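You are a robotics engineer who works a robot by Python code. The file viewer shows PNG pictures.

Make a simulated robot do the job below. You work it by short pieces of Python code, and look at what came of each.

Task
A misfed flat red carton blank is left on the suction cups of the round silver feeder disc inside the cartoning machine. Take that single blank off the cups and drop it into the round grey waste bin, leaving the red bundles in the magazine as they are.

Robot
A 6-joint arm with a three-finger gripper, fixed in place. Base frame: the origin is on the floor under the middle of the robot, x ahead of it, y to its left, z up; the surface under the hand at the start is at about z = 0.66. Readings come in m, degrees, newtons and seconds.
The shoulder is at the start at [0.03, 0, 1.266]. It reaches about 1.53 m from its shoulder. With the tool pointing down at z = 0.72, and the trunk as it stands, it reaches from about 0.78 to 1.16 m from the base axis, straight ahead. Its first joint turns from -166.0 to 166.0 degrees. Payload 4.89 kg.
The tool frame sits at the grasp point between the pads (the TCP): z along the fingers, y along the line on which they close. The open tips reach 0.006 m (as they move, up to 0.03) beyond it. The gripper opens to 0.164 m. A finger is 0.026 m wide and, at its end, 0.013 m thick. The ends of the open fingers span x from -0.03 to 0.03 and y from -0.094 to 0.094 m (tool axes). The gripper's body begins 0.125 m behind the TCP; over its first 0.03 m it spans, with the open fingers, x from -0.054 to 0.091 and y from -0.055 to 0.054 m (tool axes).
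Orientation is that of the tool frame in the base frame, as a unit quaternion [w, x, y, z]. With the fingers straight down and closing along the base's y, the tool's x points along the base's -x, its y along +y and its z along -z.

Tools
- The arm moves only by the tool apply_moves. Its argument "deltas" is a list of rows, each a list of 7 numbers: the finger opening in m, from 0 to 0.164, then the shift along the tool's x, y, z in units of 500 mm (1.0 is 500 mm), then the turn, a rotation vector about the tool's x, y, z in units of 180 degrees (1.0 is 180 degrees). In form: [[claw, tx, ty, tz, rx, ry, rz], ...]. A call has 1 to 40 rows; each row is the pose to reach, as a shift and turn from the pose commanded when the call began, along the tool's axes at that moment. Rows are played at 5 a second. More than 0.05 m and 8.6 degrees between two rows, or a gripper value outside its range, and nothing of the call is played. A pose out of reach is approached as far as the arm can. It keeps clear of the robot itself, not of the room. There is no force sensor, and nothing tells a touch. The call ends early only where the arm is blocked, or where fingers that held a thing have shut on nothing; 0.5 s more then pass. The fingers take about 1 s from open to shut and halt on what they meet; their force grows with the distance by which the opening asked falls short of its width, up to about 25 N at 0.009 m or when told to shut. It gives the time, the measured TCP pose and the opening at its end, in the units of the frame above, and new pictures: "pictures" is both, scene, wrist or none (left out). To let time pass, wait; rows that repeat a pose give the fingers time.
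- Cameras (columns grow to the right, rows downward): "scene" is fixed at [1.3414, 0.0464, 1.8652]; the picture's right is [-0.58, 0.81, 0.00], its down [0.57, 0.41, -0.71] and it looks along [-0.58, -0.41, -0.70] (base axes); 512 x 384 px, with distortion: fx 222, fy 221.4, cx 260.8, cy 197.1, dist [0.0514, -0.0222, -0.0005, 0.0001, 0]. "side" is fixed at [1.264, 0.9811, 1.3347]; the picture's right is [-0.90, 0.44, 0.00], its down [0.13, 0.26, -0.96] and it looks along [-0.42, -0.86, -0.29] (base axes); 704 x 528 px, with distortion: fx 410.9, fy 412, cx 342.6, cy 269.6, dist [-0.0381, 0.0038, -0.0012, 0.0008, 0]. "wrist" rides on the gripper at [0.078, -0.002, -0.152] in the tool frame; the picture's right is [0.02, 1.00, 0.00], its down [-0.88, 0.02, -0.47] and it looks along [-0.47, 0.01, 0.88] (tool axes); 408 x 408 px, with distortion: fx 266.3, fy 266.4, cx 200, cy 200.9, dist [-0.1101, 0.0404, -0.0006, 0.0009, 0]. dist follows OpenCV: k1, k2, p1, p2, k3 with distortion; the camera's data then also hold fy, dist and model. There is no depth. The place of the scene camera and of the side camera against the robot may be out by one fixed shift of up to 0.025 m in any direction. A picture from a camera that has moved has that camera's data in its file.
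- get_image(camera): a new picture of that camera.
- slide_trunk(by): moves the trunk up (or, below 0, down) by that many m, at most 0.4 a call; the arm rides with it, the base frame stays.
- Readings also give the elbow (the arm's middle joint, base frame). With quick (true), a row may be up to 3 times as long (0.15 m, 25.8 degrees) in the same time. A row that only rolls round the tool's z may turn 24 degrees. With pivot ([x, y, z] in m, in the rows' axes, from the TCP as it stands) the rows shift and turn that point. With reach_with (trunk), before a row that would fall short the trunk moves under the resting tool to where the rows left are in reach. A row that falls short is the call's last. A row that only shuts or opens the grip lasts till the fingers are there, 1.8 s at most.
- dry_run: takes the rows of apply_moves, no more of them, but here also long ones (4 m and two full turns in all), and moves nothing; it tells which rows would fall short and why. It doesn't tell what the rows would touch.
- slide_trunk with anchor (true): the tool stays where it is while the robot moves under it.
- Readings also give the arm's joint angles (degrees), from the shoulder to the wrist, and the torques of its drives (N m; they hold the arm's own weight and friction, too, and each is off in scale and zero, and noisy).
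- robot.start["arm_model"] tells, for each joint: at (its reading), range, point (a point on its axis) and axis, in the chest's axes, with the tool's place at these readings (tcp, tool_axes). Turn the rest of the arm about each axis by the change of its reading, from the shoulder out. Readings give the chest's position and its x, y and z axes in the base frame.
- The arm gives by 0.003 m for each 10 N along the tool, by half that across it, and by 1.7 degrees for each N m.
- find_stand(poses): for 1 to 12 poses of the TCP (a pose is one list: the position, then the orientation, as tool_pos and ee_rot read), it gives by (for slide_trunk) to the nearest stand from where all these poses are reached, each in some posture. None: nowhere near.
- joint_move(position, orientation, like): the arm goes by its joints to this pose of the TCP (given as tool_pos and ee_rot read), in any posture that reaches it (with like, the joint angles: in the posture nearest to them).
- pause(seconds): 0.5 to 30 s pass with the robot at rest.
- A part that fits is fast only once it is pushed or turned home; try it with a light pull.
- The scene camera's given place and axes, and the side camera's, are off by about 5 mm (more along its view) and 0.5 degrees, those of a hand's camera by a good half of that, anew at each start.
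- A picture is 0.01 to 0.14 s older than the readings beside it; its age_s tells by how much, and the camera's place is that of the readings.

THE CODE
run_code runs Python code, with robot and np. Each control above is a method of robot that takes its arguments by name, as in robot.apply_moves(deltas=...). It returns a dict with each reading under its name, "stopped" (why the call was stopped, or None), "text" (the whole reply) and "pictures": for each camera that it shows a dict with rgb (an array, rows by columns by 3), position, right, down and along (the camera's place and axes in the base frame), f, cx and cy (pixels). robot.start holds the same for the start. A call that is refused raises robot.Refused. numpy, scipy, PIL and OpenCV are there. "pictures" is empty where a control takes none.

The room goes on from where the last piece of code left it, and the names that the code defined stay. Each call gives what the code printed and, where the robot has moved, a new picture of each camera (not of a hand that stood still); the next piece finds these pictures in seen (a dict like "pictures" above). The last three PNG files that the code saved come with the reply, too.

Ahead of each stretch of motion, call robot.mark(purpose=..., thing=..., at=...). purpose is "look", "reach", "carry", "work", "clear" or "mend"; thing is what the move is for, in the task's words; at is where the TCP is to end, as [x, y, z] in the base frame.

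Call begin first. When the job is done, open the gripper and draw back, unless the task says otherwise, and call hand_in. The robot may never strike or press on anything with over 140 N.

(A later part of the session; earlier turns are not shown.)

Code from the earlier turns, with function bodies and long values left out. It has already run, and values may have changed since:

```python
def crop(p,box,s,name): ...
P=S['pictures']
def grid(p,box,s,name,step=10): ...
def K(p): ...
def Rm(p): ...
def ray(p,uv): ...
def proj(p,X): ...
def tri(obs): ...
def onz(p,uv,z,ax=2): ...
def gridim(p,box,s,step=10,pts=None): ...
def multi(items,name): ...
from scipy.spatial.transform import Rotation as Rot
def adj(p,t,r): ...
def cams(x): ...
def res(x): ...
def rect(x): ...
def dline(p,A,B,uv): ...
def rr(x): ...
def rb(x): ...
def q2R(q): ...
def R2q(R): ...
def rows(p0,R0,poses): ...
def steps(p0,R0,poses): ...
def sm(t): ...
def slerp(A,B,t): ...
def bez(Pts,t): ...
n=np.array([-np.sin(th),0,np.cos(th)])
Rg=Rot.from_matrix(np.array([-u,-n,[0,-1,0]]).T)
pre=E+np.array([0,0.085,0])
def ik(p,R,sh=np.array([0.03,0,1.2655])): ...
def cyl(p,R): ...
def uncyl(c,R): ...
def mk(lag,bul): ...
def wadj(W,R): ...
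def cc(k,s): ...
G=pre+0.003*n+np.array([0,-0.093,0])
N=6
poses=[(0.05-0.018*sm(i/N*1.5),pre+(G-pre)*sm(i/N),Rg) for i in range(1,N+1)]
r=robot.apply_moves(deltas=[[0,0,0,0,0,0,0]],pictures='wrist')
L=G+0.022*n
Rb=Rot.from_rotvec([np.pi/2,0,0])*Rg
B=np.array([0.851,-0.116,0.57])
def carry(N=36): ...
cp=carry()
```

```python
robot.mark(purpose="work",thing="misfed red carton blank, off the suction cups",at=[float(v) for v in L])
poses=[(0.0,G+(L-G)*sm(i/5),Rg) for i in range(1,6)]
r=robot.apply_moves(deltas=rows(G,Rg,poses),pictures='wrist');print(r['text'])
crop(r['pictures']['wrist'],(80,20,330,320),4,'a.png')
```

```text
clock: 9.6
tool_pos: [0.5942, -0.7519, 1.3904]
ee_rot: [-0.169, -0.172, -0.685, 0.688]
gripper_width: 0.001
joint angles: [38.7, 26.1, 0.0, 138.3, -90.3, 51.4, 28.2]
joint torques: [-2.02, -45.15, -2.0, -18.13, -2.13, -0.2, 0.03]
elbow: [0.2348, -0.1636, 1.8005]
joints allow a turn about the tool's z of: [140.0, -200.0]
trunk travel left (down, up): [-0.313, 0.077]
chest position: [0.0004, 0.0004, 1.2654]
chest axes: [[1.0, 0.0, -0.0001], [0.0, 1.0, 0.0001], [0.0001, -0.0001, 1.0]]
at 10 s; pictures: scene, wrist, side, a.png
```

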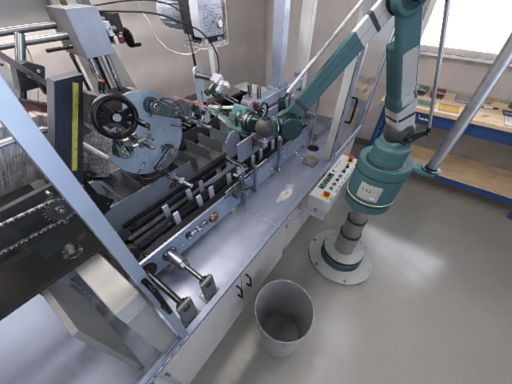

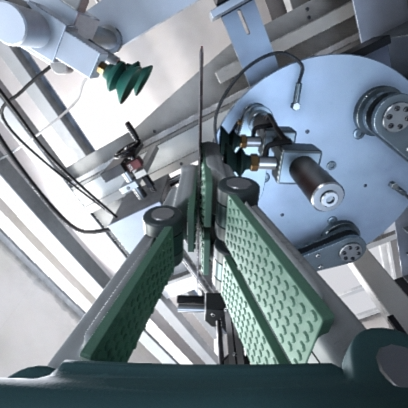

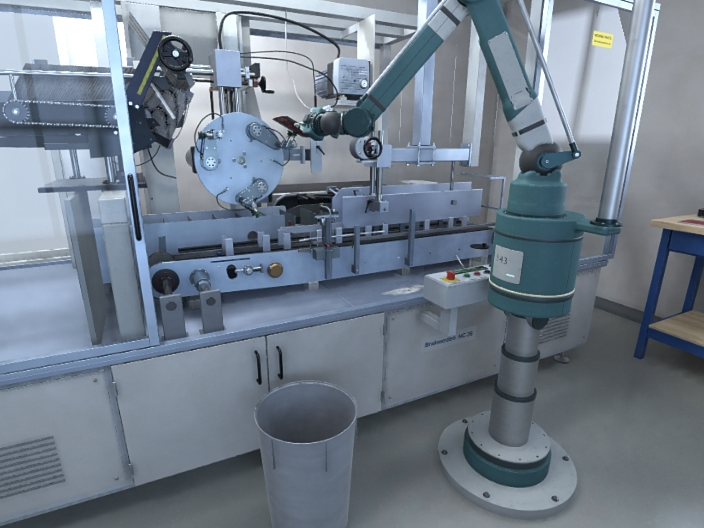

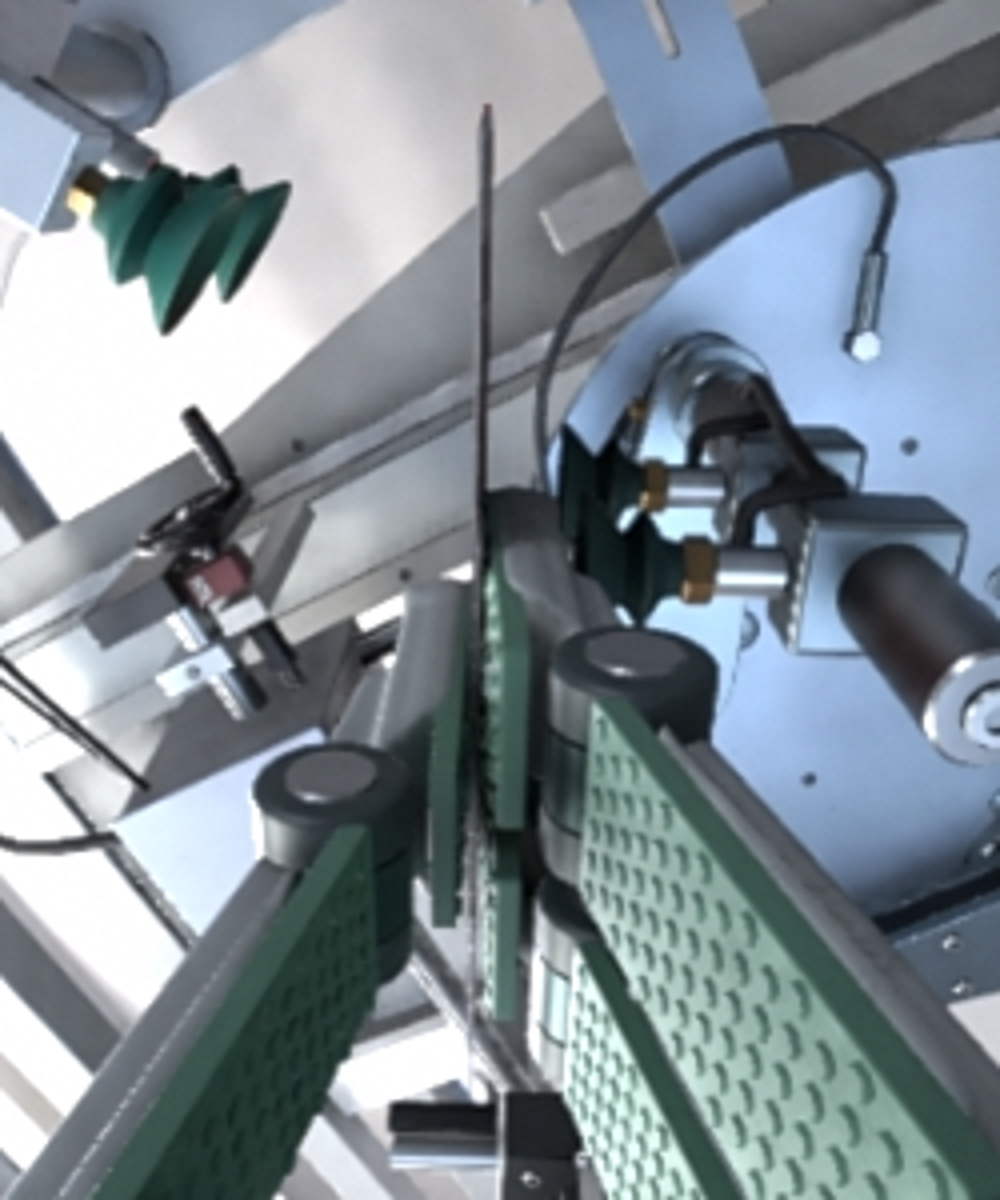

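```python
robot.mark(purpose="carry",thing="misfed red carton blank, to the round grey waste bin",at=[float(v) for v in B])
r=robot.apply_moves(deltas=rows(L,Rg,cp));print(r['text'])
```

```text
clock: 16.9
tool_pos: [0.8527, -0.1172, 0.5719]
ee_rot: [-0.002, 0.245, 0.97, -0.001]
gripper_width: 0.001
joint angles: [8.1, 77.6, 0.0, 163.8, -0.1, 90.1, 20.3]
joint torques: [-1.7, -60.13, -1.9, -6.54, 0.16, -0.32, -0.02]
elbow: [0.6019, -0.0814, 1.3911]
joints allow a turn about the tool's z of: [150.0, -190.0]
trunk travel left (down, up): [-0.313, 0.077]
chest position: [-0.0, 0.0005, 1.2655]
chest axes: [[1.0, 0.0, 0.0002], [0.0, 1.0, 0.0], [-0.0002, 0.0, 1.0]]
at 17 s; pictures: scene, wrist, side
```

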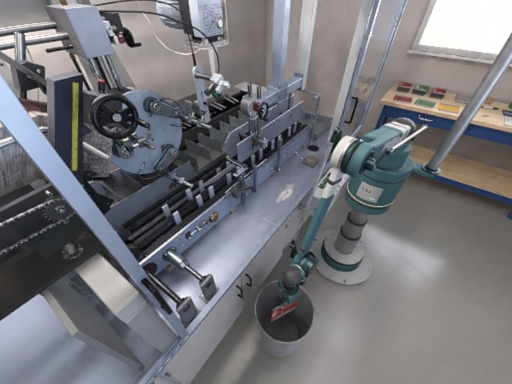

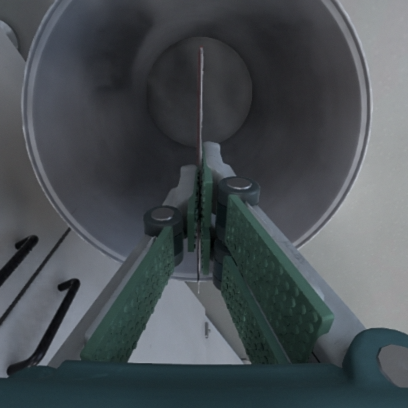

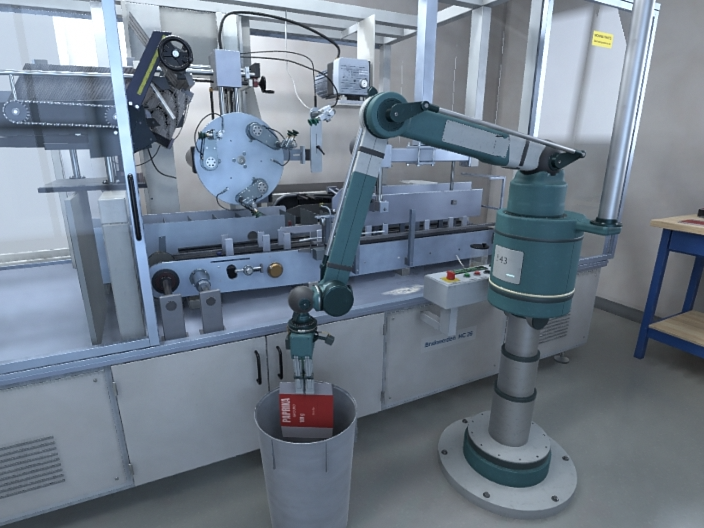

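```python
U=B+[0,0,0.16]
robot.mark(purpose="clear",thing="misfed red carton blank, in the round grey waste bin",at=[float(v) for v in U])
poses=[(0.08,B,Rb)]+[(0.08,B+(U-B)*sm(i/6),Rb) for i in range(1,7)]
r=robot.apply_moves(deltas=rows(B,Rb,poses),pictures='both');print(r['text'])
crop(r['pictures']['wrist'],(0,0,408,408),2,'a.png')
sd=robot.get_image(camera='side')['pictures']['side']
multi([(P['side'],(0,10,350,240),2,1000),(sd,(0,10,350,240),2,1000)],'b.png')
```

```text
clock: 19.6
tool_pos: [0.8516, -0.1167, 0.7307]
ee_rot: [-0.002, 0.245, 0.97, -0.001]
gripper_width: 0.0795
joint angles: [8.0, 63.0, 0.0, 158.3, -0.1, 90.1, 20.4]
joint torques: [-2.11, -58.09, -1.07, -9.04, 0.31, -0.25, 0.11]
elbow: [0.551, -0.0726, 1.5339]
joints allow a turn about the tool's z of: [150.0, -190.0]
trunk travel left (down, up): [-0.313, 0.077]
chest position: [0.0003, 0.0006, 1.2654]
chest axes: [[1.0, 0.0, 0.0], [0.0, 1.0, -0.0001], [0.0, 0.0001, 1.0]]
at 20 s; pictures: scene, wrist, side, a.png, b.png
```

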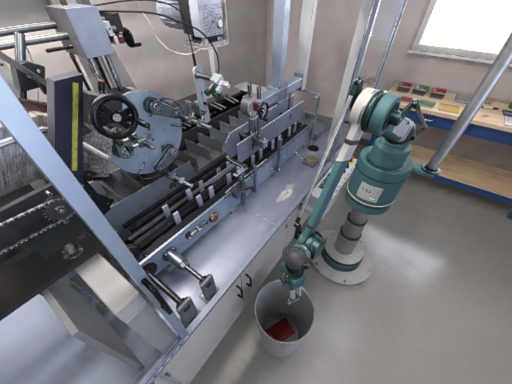

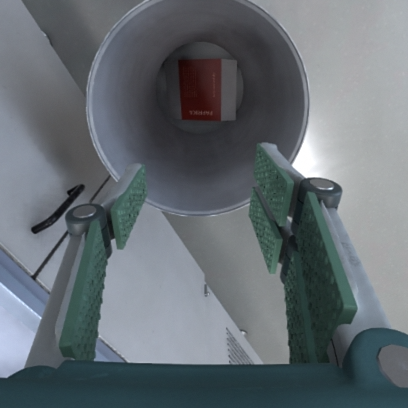

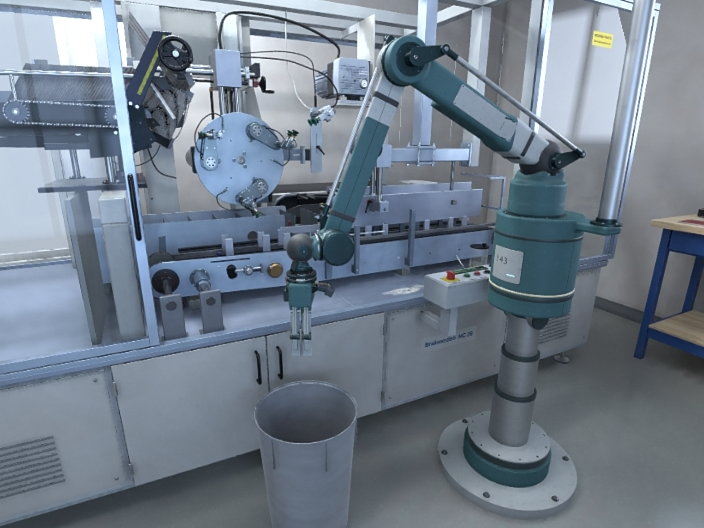

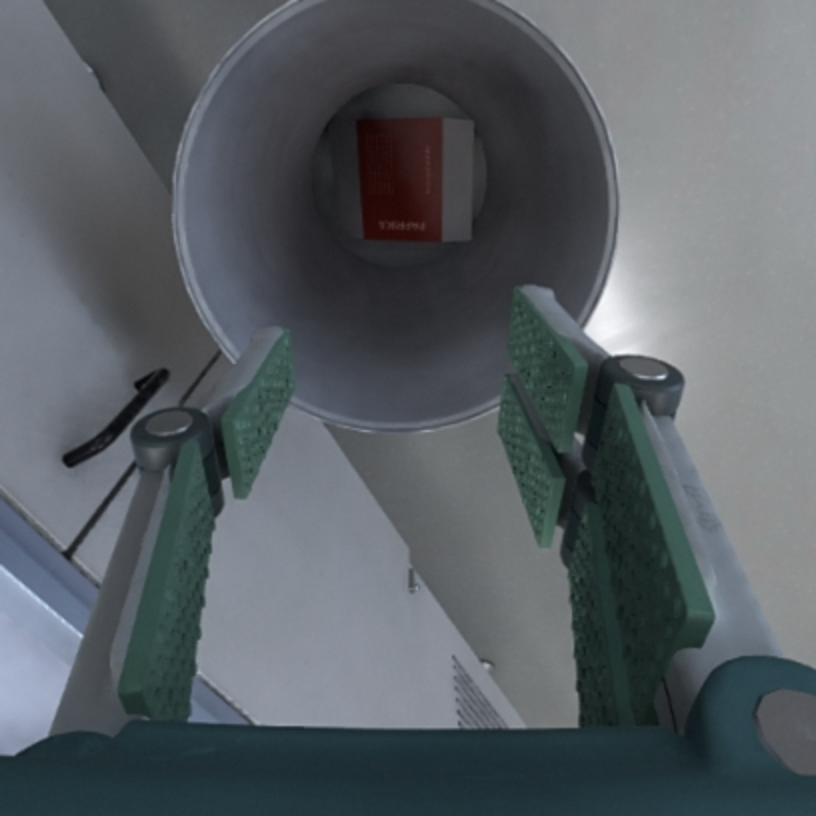

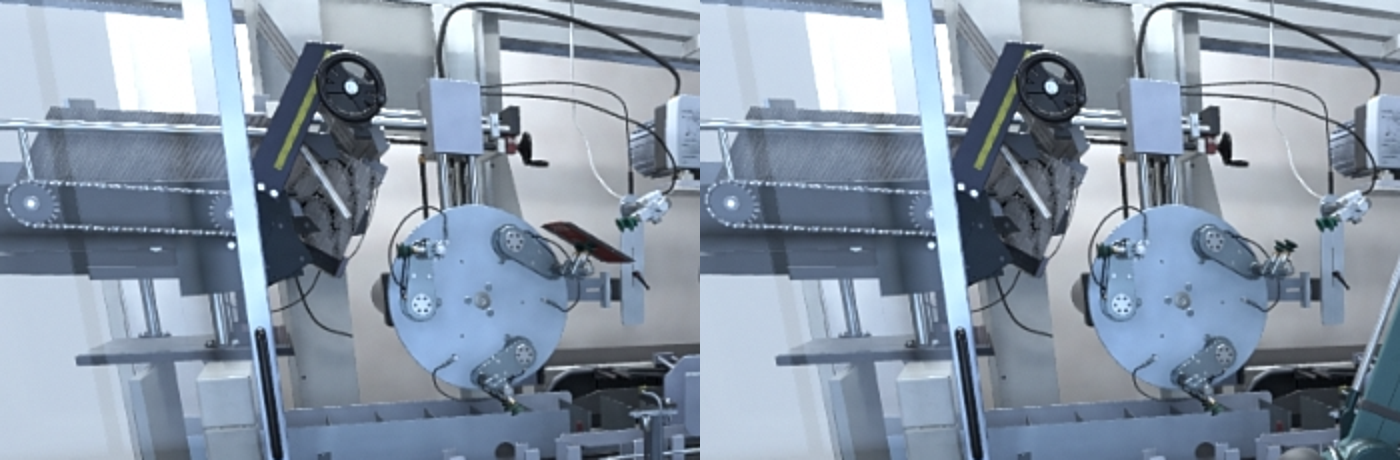

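Request:
hand_in()

```text
Handed in.
```

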